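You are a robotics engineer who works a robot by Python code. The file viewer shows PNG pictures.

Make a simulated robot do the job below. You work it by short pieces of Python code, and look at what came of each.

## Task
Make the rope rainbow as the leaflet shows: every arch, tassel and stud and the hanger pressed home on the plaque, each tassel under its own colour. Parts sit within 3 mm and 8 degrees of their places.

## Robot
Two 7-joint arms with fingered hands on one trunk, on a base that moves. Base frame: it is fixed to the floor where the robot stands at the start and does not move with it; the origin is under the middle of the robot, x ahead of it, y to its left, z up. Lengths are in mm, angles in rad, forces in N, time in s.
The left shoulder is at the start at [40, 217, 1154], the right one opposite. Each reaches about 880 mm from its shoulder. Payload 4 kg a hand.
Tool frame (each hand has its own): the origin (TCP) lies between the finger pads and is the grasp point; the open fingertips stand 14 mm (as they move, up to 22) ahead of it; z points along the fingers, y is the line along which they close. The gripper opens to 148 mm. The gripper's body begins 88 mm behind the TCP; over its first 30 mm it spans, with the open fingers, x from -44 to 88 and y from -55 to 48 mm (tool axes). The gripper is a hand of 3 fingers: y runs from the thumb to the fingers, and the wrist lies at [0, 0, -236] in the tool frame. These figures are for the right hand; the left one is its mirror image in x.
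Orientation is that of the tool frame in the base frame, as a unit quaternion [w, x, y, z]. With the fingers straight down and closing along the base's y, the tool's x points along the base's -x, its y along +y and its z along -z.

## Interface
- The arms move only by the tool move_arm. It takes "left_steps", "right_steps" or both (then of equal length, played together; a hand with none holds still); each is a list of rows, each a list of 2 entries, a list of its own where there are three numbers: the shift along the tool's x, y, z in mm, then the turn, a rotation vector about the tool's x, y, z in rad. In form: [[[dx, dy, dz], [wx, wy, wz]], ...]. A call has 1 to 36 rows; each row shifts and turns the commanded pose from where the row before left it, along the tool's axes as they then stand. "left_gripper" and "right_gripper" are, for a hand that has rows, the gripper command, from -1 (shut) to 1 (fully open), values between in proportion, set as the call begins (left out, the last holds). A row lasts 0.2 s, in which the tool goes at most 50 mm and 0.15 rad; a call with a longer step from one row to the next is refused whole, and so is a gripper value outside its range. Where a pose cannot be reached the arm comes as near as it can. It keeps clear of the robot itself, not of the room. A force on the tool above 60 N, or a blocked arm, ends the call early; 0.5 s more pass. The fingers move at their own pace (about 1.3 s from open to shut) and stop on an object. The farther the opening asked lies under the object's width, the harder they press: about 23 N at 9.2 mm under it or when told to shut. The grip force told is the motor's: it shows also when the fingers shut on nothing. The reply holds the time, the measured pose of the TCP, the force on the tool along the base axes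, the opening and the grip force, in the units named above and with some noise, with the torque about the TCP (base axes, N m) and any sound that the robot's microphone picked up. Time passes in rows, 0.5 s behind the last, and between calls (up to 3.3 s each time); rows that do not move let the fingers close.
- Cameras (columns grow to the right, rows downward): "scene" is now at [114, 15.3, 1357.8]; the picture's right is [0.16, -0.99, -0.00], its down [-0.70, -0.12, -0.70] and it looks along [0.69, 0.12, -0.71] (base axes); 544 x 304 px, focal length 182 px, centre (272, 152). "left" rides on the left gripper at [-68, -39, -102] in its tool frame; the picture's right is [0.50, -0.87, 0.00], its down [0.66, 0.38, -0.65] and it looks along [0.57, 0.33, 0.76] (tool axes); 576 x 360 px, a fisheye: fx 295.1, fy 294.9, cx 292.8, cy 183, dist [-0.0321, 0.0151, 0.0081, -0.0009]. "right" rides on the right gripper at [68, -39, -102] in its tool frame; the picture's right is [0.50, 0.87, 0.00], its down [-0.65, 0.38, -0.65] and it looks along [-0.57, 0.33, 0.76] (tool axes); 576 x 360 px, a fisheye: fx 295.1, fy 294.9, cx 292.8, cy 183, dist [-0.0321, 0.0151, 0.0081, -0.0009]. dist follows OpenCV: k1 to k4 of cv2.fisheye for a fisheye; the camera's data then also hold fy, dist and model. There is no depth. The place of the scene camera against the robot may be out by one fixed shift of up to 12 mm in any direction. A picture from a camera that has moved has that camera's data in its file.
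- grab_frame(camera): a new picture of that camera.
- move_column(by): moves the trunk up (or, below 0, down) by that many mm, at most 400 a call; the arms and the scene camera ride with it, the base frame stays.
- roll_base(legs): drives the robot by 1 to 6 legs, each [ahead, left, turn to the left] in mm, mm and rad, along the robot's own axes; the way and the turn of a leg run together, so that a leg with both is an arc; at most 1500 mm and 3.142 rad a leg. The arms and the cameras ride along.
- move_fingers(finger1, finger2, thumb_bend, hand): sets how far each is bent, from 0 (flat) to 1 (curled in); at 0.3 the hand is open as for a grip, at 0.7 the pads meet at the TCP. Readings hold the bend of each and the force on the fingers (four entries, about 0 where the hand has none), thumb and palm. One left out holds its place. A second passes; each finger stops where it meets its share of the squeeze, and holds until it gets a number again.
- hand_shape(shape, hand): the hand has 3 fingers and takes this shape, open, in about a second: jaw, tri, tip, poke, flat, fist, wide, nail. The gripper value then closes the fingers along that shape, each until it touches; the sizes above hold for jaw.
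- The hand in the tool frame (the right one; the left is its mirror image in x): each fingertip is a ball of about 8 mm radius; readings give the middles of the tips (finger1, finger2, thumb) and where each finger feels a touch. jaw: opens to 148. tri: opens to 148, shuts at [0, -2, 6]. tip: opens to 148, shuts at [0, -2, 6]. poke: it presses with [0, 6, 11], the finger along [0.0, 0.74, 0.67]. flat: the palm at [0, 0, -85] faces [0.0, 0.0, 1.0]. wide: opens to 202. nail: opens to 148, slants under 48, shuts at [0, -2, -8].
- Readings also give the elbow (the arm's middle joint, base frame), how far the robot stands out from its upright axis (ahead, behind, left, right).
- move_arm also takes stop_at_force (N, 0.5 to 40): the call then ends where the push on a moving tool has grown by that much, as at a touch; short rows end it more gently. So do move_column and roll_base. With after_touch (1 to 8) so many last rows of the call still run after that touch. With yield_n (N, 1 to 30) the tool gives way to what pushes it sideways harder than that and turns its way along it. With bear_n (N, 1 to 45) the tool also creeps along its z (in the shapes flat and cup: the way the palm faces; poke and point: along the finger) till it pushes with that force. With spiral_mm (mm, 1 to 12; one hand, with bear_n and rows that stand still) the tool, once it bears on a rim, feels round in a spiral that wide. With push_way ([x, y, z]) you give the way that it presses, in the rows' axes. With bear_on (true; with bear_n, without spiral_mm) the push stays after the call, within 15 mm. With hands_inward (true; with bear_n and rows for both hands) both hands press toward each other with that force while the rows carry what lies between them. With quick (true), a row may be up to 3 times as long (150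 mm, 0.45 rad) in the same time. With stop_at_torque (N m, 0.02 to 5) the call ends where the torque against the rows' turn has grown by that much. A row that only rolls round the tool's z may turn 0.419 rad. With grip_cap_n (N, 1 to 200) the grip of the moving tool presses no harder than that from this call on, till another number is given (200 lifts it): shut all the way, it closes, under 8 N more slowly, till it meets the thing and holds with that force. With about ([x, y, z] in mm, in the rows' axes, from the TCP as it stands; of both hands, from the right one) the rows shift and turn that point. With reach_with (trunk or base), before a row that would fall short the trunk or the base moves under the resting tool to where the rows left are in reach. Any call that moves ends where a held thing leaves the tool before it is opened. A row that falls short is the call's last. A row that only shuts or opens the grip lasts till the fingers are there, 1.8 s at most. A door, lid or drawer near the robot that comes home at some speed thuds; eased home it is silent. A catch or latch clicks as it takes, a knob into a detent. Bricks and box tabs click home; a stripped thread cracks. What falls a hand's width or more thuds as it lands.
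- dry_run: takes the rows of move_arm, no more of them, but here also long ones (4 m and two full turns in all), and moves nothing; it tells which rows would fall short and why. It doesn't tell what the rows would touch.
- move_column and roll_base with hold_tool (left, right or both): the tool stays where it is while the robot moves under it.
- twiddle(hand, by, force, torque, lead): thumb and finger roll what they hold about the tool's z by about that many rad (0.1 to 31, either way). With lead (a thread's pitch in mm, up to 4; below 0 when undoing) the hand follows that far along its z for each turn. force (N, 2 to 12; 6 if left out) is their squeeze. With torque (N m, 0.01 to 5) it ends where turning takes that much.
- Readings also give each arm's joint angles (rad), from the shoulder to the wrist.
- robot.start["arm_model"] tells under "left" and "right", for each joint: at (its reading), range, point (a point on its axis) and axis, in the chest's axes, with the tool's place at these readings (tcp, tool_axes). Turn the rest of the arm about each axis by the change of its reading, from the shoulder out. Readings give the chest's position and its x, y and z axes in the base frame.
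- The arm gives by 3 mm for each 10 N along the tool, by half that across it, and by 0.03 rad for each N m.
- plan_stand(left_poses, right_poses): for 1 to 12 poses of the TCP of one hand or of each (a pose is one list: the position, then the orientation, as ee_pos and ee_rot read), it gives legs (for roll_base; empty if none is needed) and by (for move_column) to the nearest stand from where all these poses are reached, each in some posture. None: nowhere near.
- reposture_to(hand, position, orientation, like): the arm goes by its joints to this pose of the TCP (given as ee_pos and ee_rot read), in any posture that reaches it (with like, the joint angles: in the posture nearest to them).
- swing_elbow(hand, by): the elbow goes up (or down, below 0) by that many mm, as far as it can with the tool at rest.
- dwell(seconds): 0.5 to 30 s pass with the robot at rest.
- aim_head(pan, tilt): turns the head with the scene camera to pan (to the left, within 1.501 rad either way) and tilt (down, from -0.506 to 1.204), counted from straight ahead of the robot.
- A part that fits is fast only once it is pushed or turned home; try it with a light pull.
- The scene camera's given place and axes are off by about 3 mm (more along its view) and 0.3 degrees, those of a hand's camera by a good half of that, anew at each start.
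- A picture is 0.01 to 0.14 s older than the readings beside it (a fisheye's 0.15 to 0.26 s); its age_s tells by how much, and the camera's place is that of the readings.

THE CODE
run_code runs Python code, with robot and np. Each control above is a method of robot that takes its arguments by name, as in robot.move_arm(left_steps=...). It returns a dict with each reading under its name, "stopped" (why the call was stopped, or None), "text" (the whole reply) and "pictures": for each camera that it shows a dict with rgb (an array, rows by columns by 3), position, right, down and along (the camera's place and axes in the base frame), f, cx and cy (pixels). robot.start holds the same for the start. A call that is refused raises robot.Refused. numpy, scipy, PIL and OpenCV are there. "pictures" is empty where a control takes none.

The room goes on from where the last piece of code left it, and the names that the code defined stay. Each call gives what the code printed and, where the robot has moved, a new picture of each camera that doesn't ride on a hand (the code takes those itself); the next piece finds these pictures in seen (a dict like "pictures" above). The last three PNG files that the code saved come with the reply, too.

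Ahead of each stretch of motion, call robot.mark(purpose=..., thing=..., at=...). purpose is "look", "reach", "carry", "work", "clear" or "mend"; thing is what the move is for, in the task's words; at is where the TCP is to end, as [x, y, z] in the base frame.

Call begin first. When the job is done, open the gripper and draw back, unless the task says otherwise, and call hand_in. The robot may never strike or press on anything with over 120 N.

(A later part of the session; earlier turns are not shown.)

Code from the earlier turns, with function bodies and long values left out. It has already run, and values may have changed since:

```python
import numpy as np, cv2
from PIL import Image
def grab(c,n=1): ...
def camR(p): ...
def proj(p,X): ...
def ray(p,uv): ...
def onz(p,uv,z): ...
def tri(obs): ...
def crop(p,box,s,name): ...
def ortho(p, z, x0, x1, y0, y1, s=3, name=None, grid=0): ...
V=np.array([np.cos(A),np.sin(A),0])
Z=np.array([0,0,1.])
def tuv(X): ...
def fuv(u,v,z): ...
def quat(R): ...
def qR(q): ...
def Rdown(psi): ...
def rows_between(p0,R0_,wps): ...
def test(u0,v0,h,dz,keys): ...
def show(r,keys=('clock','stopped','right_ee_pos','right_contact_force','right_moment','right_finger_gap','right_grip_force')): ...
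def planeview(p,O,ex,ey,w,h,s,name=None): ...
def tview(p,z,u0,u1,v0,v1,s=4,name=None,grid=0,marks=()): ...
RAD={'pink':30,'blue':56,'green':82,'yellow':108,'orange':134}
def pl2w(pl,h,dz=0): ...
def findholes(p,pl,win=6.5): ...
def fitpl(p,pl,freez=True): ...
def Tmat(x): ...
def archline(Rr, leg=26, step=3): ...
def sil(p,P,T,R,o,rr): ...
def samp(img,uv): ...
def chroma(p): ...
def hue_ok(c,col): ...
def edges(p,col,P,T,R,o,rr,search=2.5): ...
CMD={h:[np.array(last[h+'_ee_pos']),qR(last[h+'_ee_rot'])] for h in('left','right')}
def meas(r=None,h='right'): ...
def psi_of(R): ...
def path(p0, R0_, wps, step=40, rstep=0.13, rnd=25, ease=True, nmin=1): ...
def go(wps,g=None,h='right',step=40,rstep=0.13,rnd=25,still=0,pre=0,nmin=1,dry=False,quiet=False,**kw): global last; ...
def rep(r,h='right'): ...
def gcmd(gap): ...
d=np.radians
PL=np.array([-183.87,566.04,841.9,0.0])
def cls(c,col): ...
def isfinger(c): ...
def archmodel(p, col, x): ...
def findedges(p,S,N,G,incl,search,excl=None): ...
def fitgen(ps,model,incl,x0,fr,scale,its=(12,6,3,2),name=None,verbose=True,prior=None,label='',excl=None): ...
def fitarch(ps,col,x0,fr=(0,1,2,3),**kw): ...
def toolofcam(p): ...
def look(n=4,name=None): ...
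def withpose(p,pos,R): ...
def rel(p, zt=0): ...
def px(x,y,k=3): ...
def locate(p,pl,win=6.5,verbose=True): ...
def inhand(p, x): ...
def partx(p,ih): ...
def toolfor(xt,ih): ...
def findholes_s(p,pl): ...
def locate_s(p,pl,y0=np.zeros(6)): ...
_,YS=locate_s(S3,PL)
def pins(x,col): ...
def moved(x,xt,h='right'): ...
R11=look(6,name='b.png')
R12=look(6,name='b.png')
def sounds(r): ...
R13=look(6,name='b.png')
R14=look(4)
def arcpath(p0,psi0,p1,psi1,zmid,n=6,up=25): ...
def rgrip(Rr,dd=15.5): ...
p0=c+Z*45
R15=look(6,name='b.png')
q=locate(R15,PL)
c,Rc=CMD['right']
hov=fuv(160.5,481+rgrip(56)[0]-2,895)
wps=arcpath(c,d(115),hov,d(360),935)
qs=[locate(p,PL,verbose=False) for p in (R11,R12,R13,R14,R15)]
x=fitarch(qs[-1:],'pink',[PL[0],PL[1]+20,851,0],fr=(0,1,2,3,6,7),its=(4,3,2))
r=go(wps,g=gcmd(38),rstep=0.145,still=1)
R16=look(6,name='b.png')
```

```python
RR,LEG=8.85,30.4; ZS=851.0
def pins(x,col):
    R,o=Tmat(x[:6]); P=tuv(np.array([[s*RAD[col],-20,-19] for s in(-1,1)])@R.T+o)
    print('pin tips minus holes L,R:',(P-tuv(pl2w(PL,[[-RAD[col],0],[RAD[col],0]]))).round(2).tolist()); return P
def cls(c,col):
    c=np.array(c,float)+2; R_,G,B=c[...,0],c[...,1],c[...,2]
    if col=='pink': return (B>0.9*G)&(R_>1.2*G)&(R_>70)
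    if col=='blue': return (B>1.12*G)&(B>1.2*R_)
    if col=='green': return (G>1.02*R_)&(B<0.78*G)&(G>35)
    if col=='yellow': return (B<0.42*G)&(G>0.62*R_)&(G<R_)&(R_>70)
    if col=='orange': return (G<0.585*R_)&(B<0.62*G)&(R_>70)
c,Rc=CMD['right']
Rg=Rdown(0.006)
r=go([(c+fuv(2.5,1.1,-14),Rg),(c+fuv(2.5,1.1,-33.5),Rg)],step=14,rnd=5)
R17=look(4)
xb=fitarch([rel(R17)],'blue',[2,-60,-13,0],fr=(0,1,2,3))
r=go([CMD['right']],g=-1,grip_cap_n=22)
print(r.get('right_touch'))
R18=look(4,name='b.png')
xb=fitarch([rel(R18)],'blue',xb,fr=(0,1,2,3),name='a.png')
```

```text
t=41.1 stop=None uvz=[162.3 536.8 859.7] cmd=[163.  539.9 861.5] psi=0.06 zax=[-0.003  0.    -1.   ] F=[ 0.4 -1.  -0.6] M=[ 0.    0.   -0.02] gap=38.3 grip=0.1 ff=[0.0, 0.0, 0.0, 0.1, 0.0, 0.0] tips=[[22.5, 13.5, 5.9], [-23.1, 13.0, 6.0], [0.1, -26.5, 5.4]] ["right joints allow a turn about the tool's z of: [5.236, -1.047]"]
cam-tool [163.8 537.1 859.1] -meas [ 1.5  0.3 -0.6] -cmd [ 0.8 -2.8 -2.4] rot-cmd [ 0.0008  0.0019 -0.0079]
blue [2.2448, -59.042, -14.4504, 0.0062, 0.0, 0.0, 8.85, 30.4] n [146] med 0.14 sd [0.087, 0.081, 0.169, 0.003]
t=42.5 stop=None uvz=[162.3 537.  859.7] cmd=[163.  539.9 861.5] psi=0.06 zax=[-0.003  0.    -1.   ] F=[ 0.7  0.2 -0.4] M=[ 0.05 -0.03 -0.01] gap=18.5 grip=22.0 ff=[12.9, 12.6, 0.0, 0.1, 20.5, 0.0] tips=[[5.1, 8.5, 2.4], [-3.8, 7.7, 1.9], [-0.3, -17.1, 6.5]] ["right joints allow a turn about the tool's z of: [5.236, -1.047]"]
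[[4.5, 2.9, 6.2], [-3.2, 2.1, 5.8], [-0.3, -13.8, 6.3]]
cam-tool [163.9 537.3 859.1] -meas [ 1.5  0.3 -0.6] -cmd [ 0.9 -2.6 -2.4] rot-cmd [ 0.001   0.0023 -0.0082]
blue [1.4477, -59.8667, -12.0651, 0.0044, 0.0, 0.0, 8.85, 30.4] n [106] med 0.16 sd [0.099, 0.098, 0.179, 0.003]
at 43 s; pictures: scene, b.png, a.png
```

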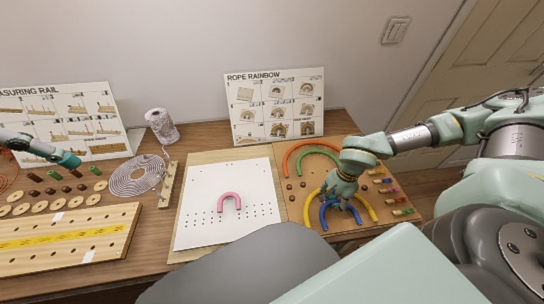

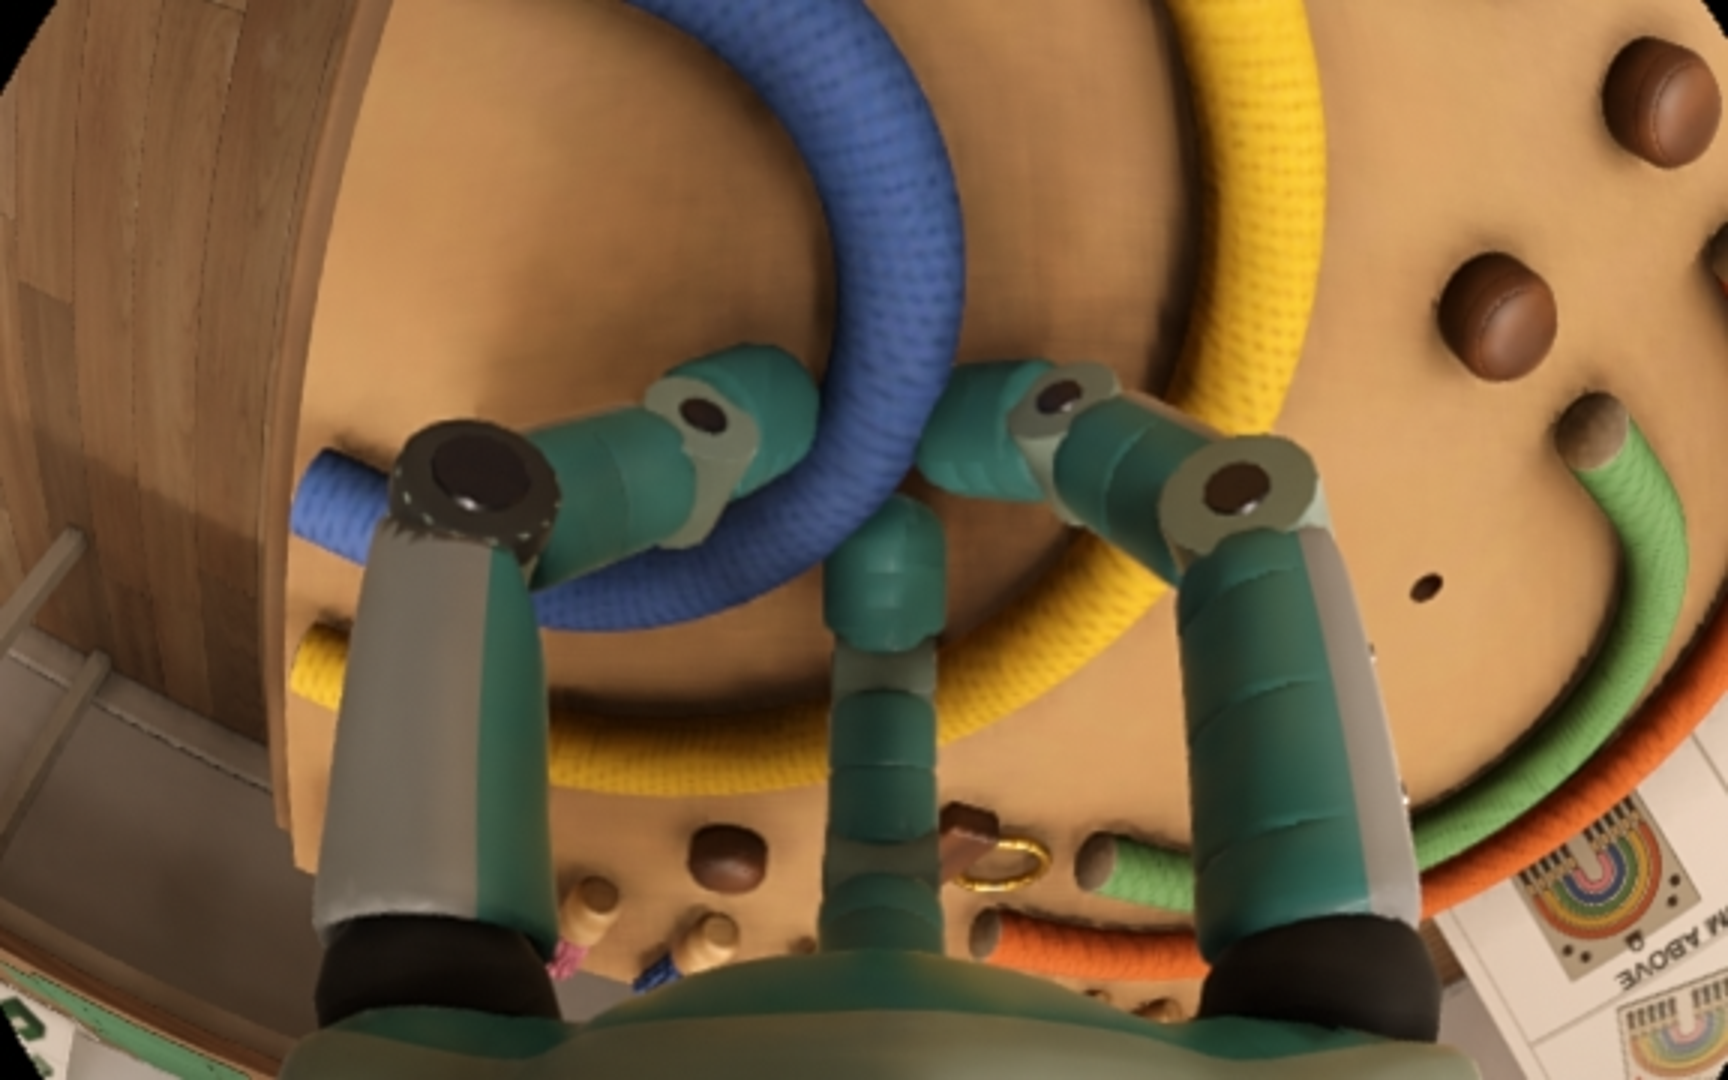

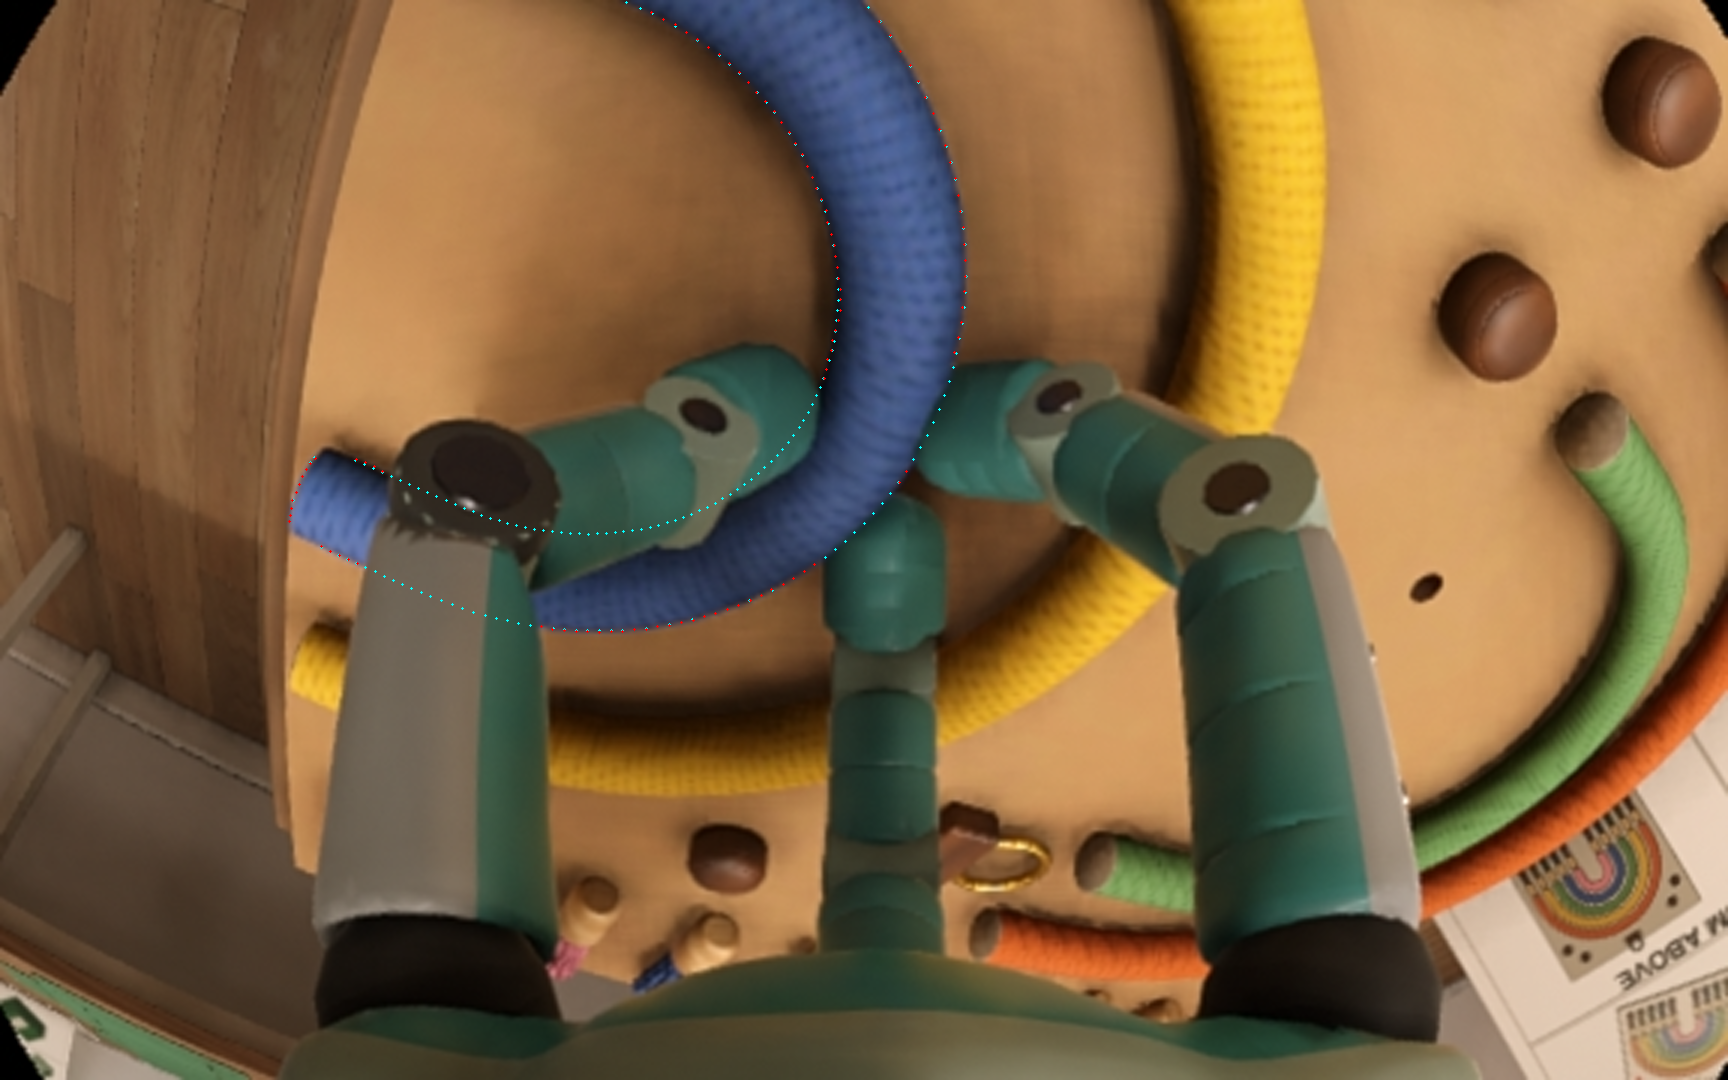

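```python
IH=inhand(rel(R18),xb)
def seat(col,th,h):
    # arch pitched by th (crown up), pin tips h above the plaque over their holes
    R,_=Tmat([0,0,0,0,th,0]); tip=R@np.array([0,-20,-19.]); o=fuv(PL[0],PL[1],PL[2]+h)-tip
    return np.r_[tuv(o),0,th,0]
robot.mark(purpose='carry',thing='blue arch',at=list(fuv(PL[0],648,875)))
c,Rc=CMD['right']
r=go([(c+Z*13,Rc),(c+Z*40,Rc)],step=11,rnd=0)
R19=look(4,name='b.png')
xb2=fitarch([rel(R19)],'blue',xb,fr=(0,1,2,3,4,5),name='a.png'); print(r.get('right_touch'))
```

```text
t=44.1 stop=None uvz=[162.2 537.3 898.9] cmd=[163.  539.9 901.5] psi=0.06 zax=[-0.003  0.    -1.   ] F=[-1.1 -0.2 -0.3] M=[ 0.01 -0.    0.  ] gap=19.4 grip=21.9 ff=[14.1, 13.8, 0.0, 0.0, 26.5, 0.1] tips=[[5.9, 5.8, 2.0], [-3.9, 6.8, 1.9], [-0.5, -19.6, 5.8]] ["right joints allow a turn about the tool's z of: [5.236, -0.873]"]
cam-tool [163.  537.9 897.4] -meas [ 0.8  0.5 -1.5] -cmd [-0.  -2.1 -4.1] rot-cmd [ 0.0007  0.0039 -0.0075]
blue [2.628, -61.937, -10.1367, 0.0414, -0.0258, 0.0039, 8.85, 30.4] n [107] med 0.12 sd [0.134, 0.101, 0.29, 0.003, 0.003, 0.004]
[[4.7, 1.1, 6.3], [-3.0, 1.2, 6.6], [0.0, -14.3, 5.9]]
at 44 s; pictures: scene, b.png, a.png
```

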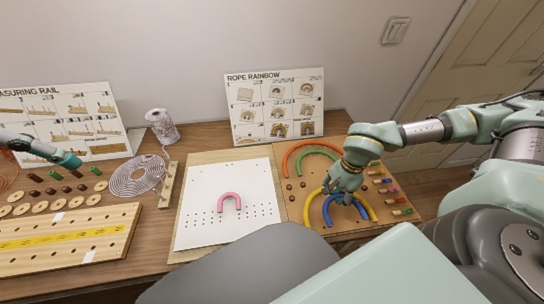

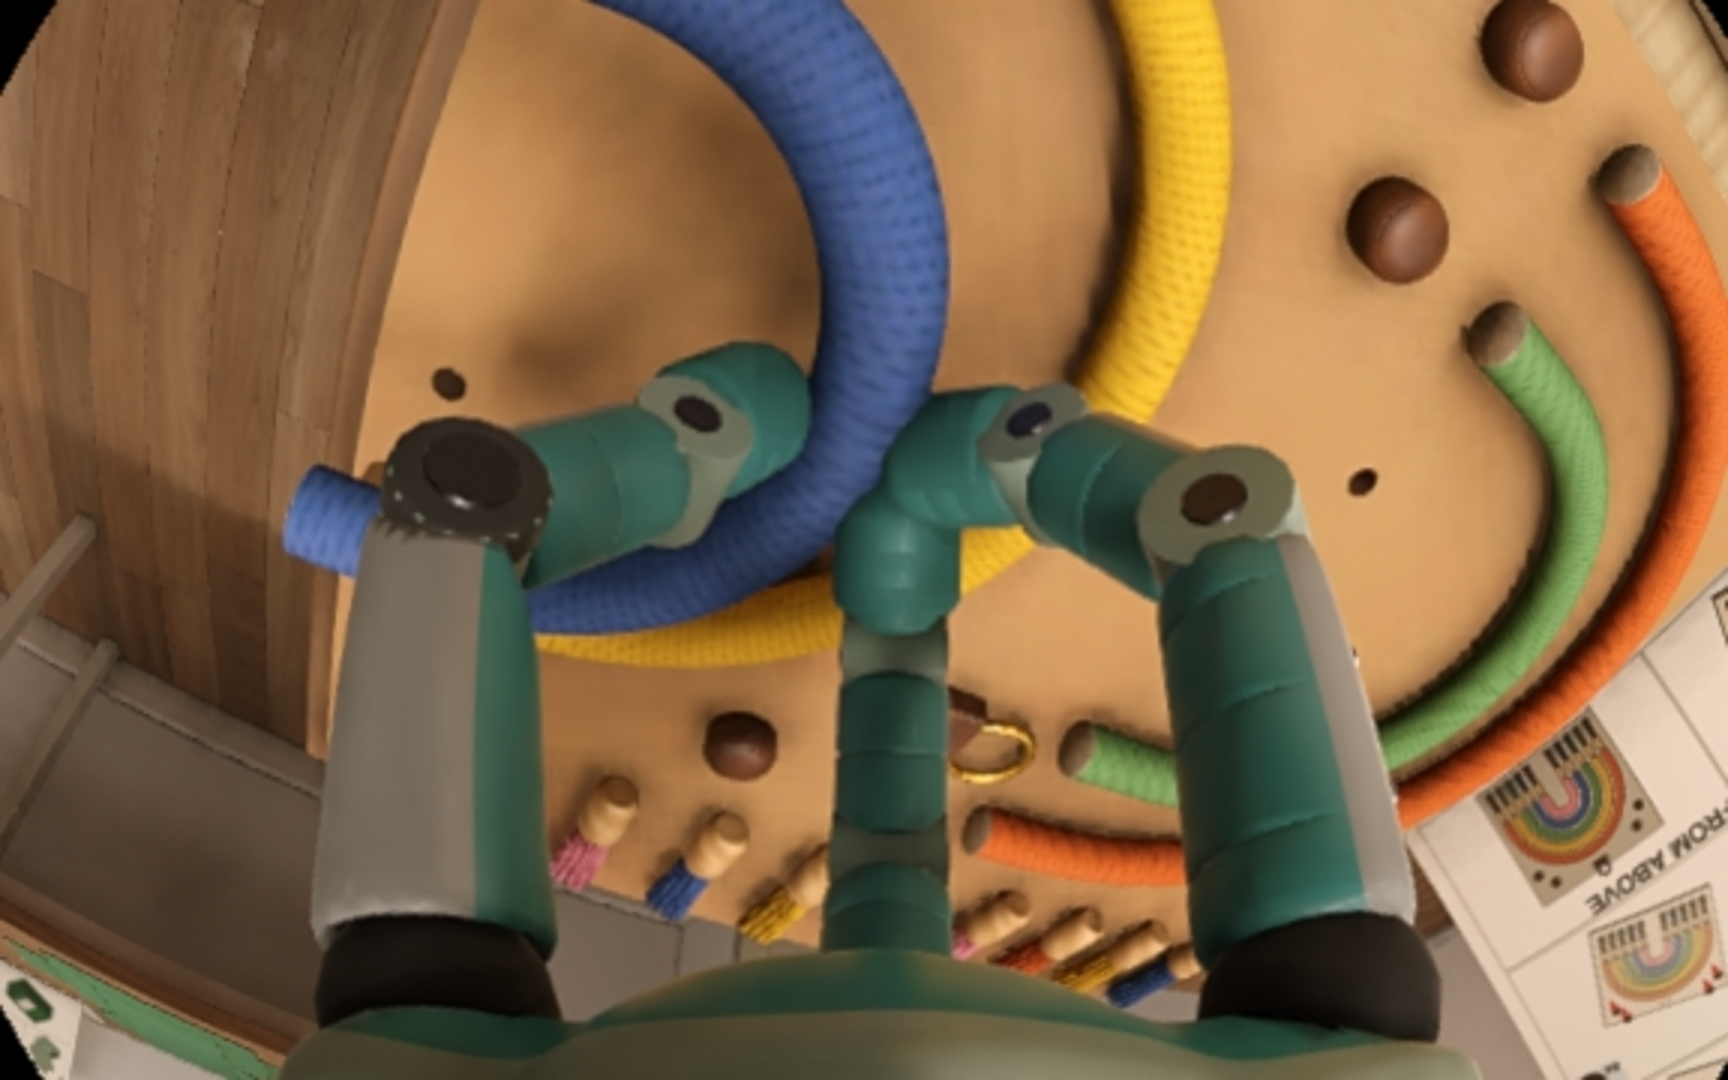

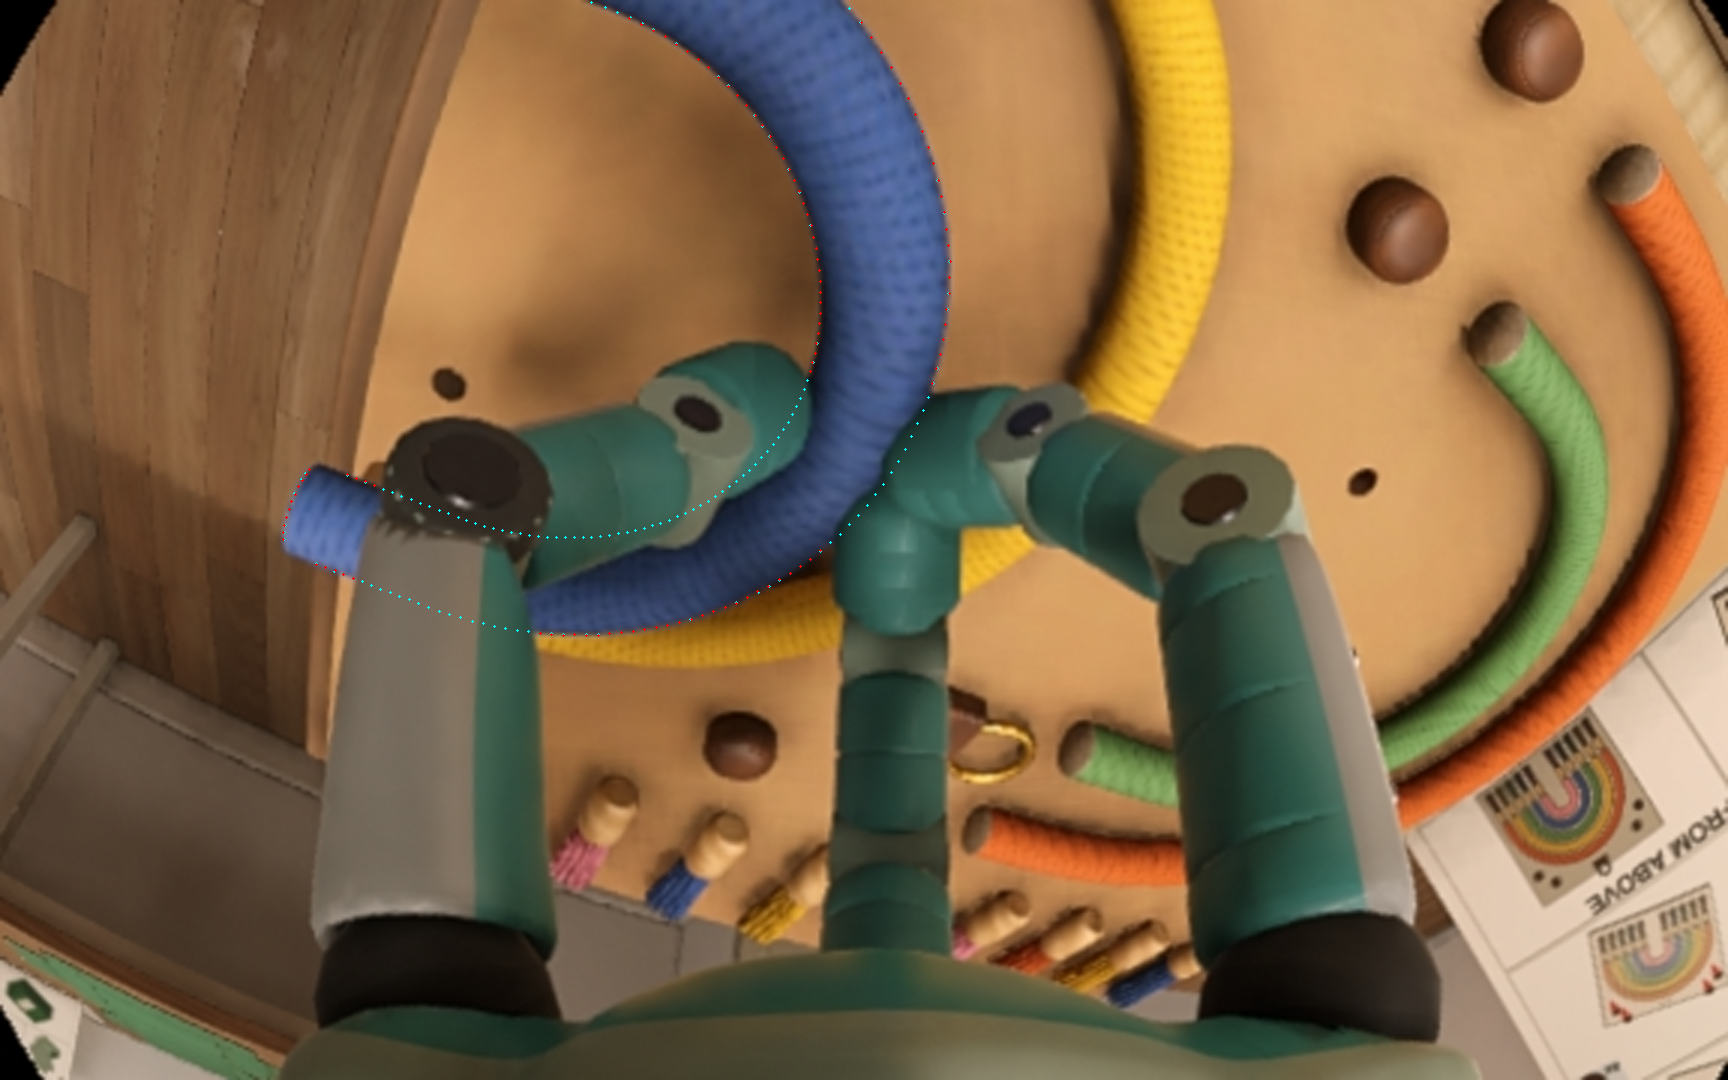

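```python
IH=inhand(rel(R19),xb2)
TH=d(7)
tp,Rt=toolfor(seat('blue',TH,9),IH); OFF=fuv(0.5,-1,-2); tp=tp-OFF
print(tuv(tp),np.degrees(psi_of(Rt)))
c,Rc=CMD['right']
wps=[(c+fuv(-40,15,12),Rc),(tp+fuv(25,0,28),Rt),(tp,Rt)]
go(wps,step=30,dry=True)
r=go(wps,step=30,rnd=20,still=2)
def both(col,IH,name='a.png',fr=(0,1,2,3,4,5),scene=True,its=(6,4,3,2)):
    global YS
    p=look(6); q=locate(p,PL); x0=partx(q,IH); print('expected',x0.round(3))
    x=fitarch([q],col,x0,fr=fr,its=its,name=name); pins(x,col)
    if scene:
        sq,YS=locate_s(grab('scene',10),PL,YS)
        xs=fitarch([sq],col,x,fr=(0,1,3),its=(2,2),name='s.png'); pins(xs,col)
        cc=proj(sq,fuv(PL[0],PL[1]+40,851))[0]*3
        Image.open('s.png').crop((cc[0]-190,cc[1]-150,cc[0]+190,cc[1]+130)).resize((1140,840),Image.BICUBIC).save('s.png')
    return q,x
q,x=both('blue',IH)
```

```text
[-184.47934323  644.39693789  893.35869968] 357.52052798569935
14 every row is in reach
right fingertips at the last pose, as now bent (base frame): [[562.0, 380.0, 892.0], [564.0, 370.0, 891.0], [539.0, 367.0, 884.0]]
t=48.1 stop=None uvz=[-185.5  644.1  891.9] cmd=[-184.5  644.4  893.4] psi=357.08 zax=[-0.007  0.15  -0.989] F=[ 0.2 -1.5 -0.2] M=[-0.04 -0.01  0.01] gap=19.4 grip=22.6 ff=[14.2, 15.8, 0.0, 0.0, 28.0, 0.0] tips=[[5.9, 5.8, 2.0], [-3.9, 6.8, 1.9], [0.7, -19.8, 5.4]] ["right joints allow a turn about the tool's z of: [5.061, -1.571]"]
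cam-tool [-185.5  645.1  892. ] -meas [-0.   1.   0.1] -cmd [-1.   0.7 -1.3] rot-cmd [ 0.0048  0.0044 -0.0061]
locate n 11 shift [-2.12  1.72  0.19] rot [ 0.002  -0.0006 -0.0001] rms 0.47
expected [-187.846  587.34   872.774   -0.007    0.129    0.004]
blue [-187.9484, 587.3517, 873.5302, -0.0126, 0.1099, 0.0141, 8.85, 30.4] n [108] med 0.11 sd [0.142, 0.131, 0.285, 0.003, 0.003, 0.004]
pin tips minus holes L,R: [[-4.56, 4.14, 11.34], [-4.58, 2.9, 9.77]]
scene n 27 [-0.78  0.84 -9.11] [ 0.004  -0.0042 -0.001 ] 0.54
blue [-187.6716, 586.8711, 873.5302, -0.0108, 0.1099, 0.0141, 8.85, 30.4] n [198] med 0.15 sd [0.188, 0.35, 0.011]
pin tips minus holes L,R: [[-4.26, 3.56, 11.34], [-4.27, 2.52, 9.77]]
at 48 s; pictures: scene, a.png, s.png
```

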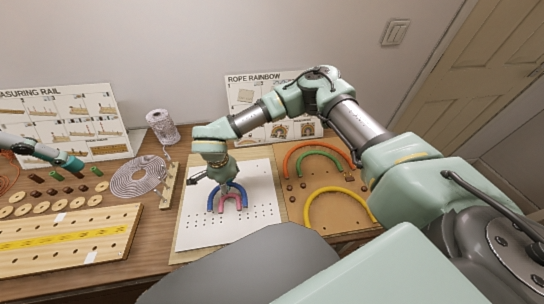

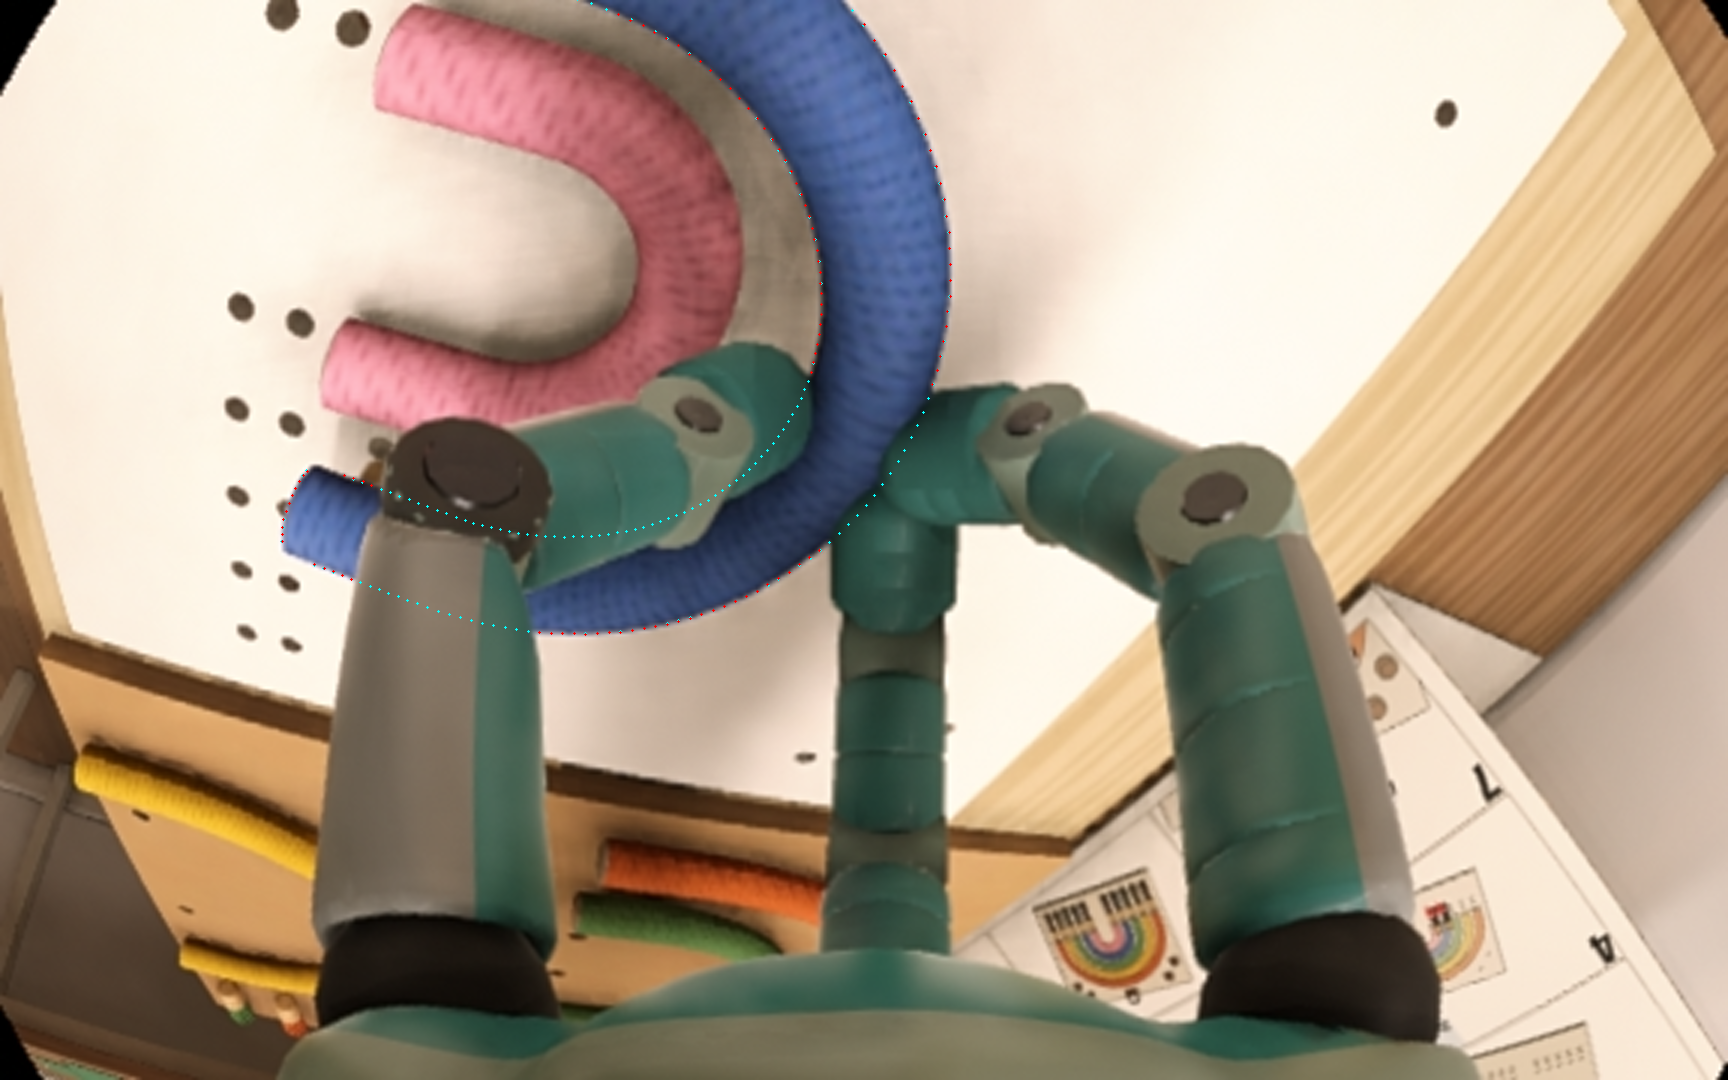

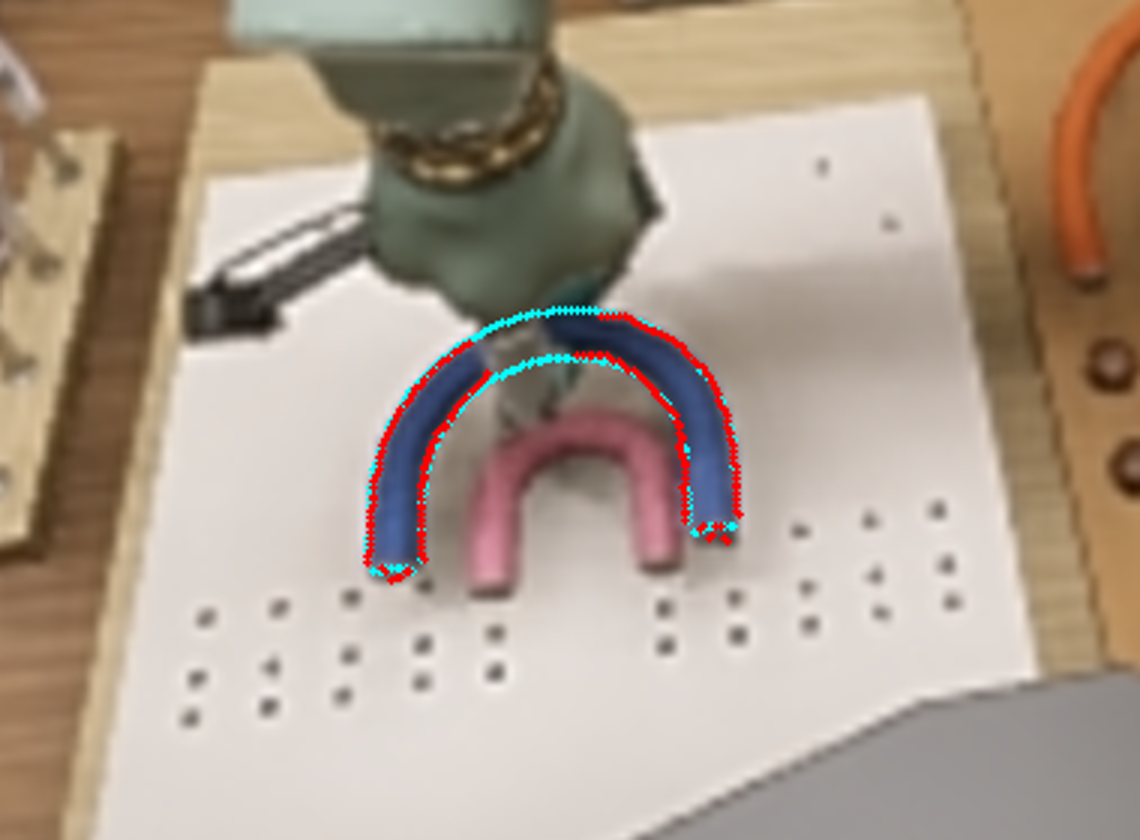

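```python
IH=inhand(q,x)
xe=x.copy(); xe[0]+=.1; xe[1]-=.2; xe[5]*=.6
r=go([moved(xe,seat('blue',TH,2.5))],step=6,still=1)
q,x=both('blue',IH)
```

```text
t=49.3 stop=None uvz=[-180.9  641.8  886.3] cmd=[-181.3  640.6  886.2] psi=357.73 zax=[ 0.005  0.159 -0.987] F=[-0.9 -0.  -0.1] M=[ 0.    0.   -0.03] gap=19.4 grip=22.3 ff=[14.4, 16.0, 0.0, 0.0, 28.0, 0.0] tips=[[5.9, 5.8, 2.0], [-3.9, 6.8, 1.9], [0.7, -19.8, 5.4]] ["right joints allow a turn about the tool's z of: [5.061, -1.571]"]
cam-tool [-180.5  641.1  885.9] -meas [ 0.4 -0.7 -0.4] -cmd [ 0.8  0.5 -0.3] rot-cmd [-0.0021 -0.0003 -0.0087]
locate n 10 shift [-2.19  2.79  0.95] rot [ 0.0018  0.0029 -0.0003] rms 0.46
expected [-182.694  584.505  867.64    -0.003    0.115    0.004]
blue [-182.7911, 584.3968, 867.7808, -0.001, 0.1161, 0.0053, 8.85, 30.4] n [107] med 0.11 sd [0.148, 0.14, 0.283, 0.004, 0.003, 0.004]
pin tips minus holes L,R: [[0.96, 0.72, 4.99], [0.96, 0.67, 4.4]]
scene n 27 [-1.47  0.9  -8.96] [ 0.0037 -0.0052 -0.0016] 0.56
blue [-181.6495, 582.5614, 867.7808, -0.0135, 0.1161, 0.0053, 8.85, 30.4] n [199] med 0.12 sd [0.199, 0.356, 0.015]
pin tips minus holes L,R: [[1.89, -0.42, 4.99], [1.88, -1.86, 4.4]]
at 49 s; pictures: scene, a.png, s.png
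```

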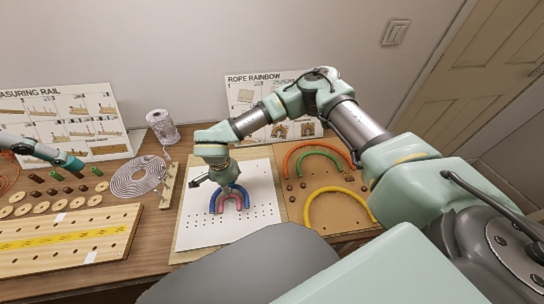

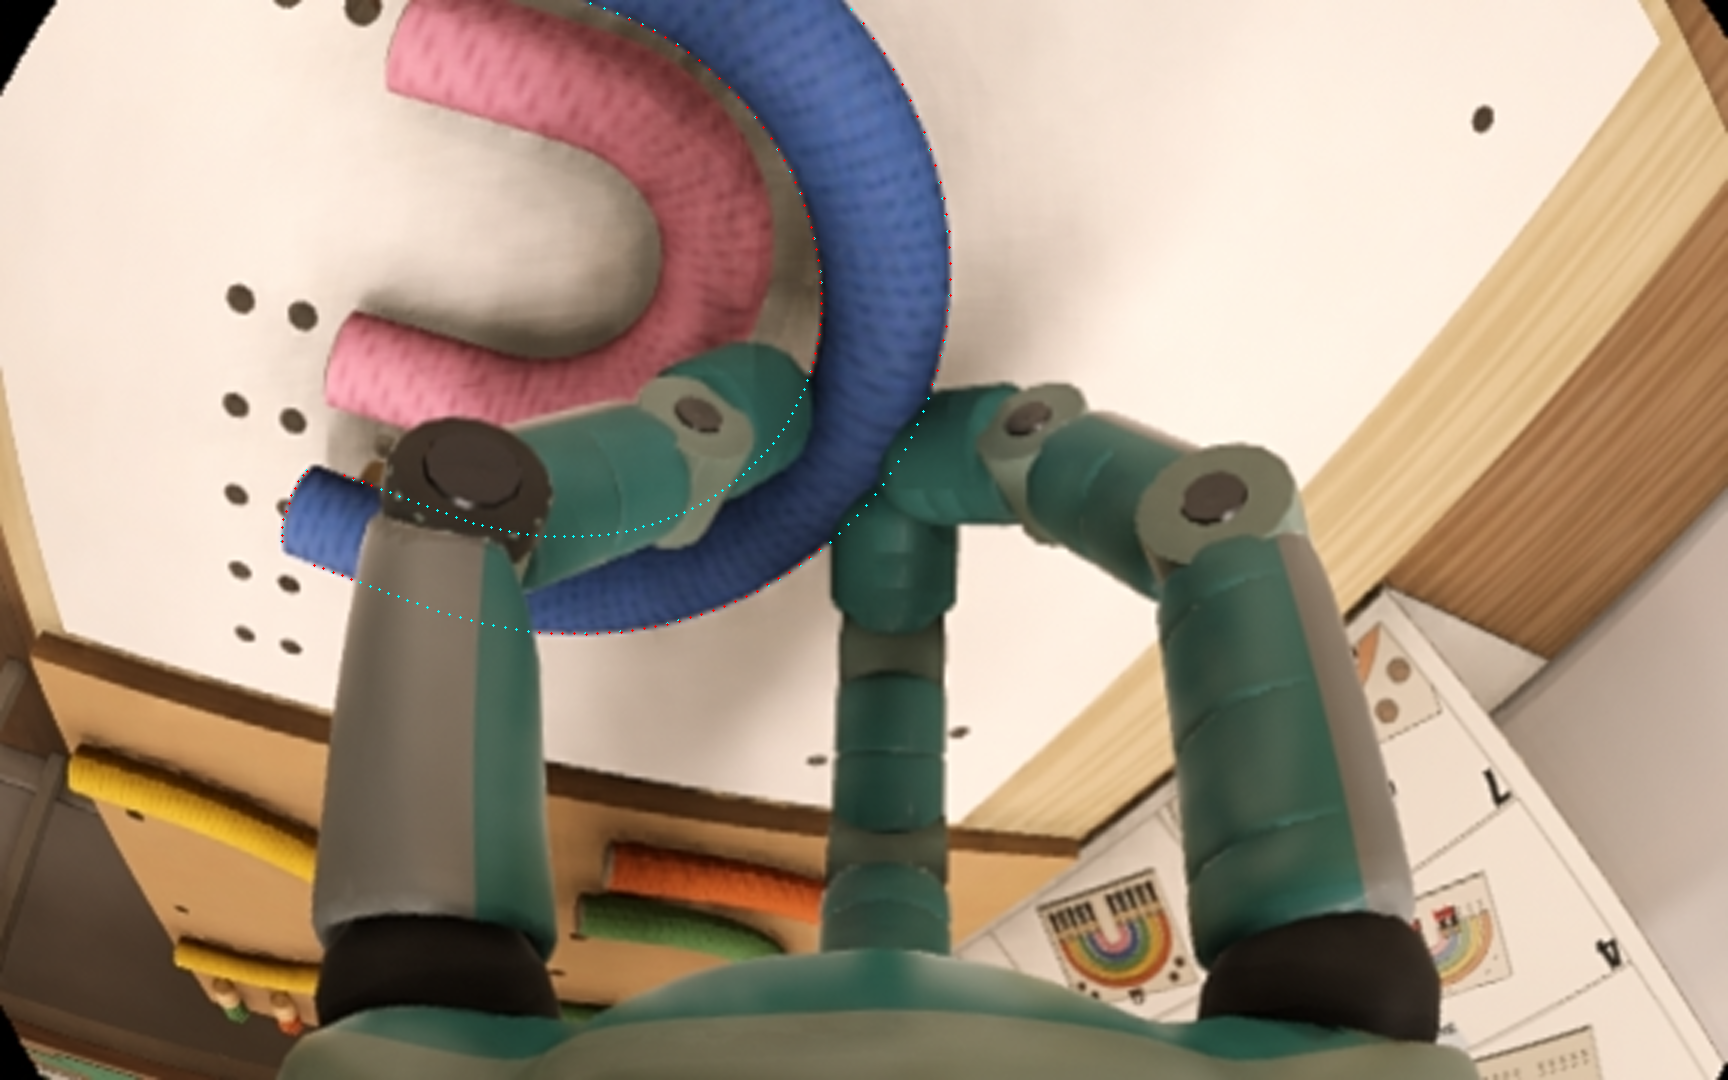

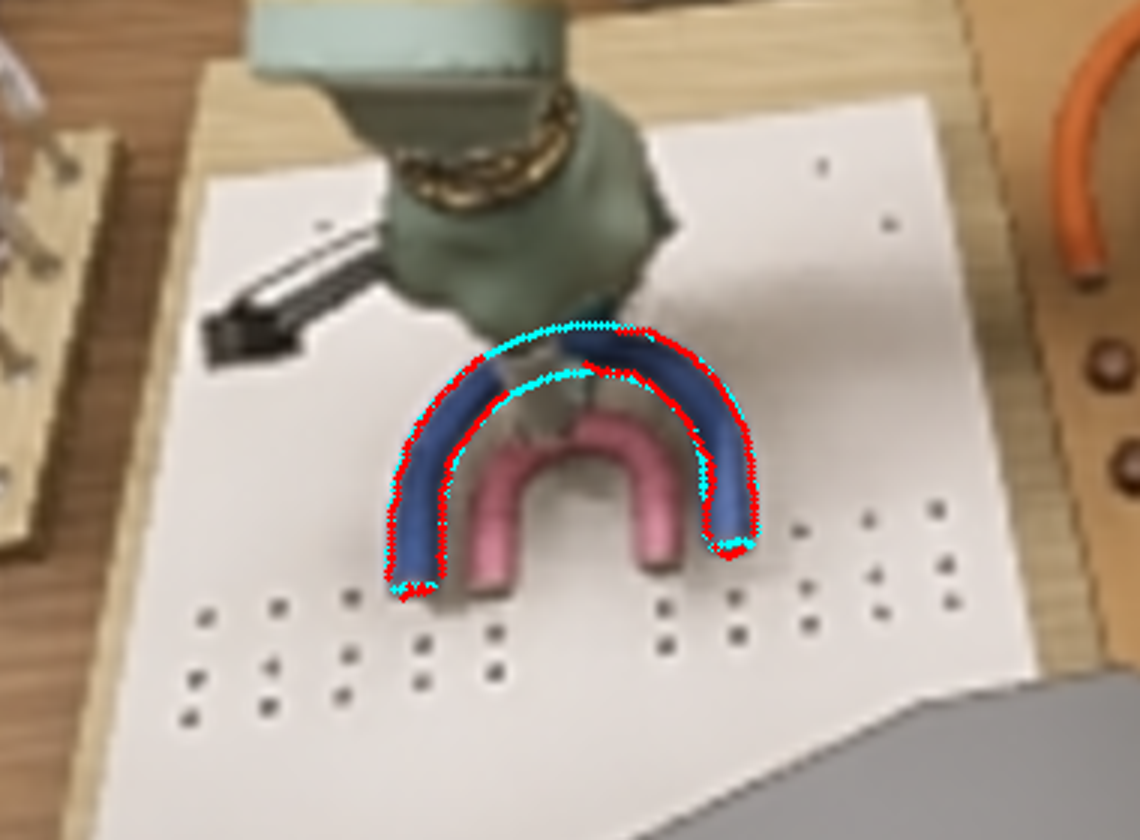

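```python
IH=inhand(q,x)
c,Rc=CMD['right']
p1=c+fuv(-1.2,-0.4,-3)
r=go([(p1,Rc),(p1+fuv(0,.6,-11),Rc)],step=2.8,rnd=0,stop_at_force=4)
print(r.get('right_touch'))
q,x=both('blue',IH,scene=False)
```

```text
t=51.3 stop=stopped in row 7 (right hand): the force on the tool changed by as much as was asked; the commanded pose now lies on the row's line, as far along as the tool got uvz=[-183.5  640.4  875.3] cmd=[-183.5  640.4  875.3] psi=357.65 zax=[ 0.007  0.158 -0.987] F=[-1.1  2.   1. ] M=[ 0.03  0.01 -0.01] gap=19.6 grip=21.9 ff=[15.1, 17.2, 0.0, 0.0, 33.2, 0.1] tips=[[5.9, 5.8, 2.0], [-3.9, 6.8, 1.9], [0.0, -19.2, 5.4]] ["right joints allow a turn about the tool's z of: [5.061, -1.571]", "stopped in row 7 (right hand): the force on the tool changed by as much as was asked; the commanded pose now lies on the row's line, as far along as the tool got"]
[[6.4, 0.8, 7.2], [-4.4, 1.9, 5.9], [0.6, -14.5, 6.4]]
cam-tool [-182.   642.2  875.8] -meas [1.5 1.8 0.5] -cmd [1.5 1.8 0.5] rot-cmd [ 0.0013 -0.0007  0.0019]
locate n 10 shift [-2.01  1.74 -0.15] rot [0.0012 0.0009 0.0002] rms 0.45
expected [-183.899  584.372  856.62    -0.       0.116    0.005]
blue [-183.7596, 584.4164, 859.1141, 0.0053, 0.0784, -0.0003, 8.85, 30.4] n [106] med 0.11 sd [0.147, 0.144, 0.277, 0.004, 0.003, 0.004]
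pin tips minus holes L,R: [[0.22, -0.37, -3.31], [0.21, 0.22, -3.27]]
at 51 s; pictures: scene, a.png
```

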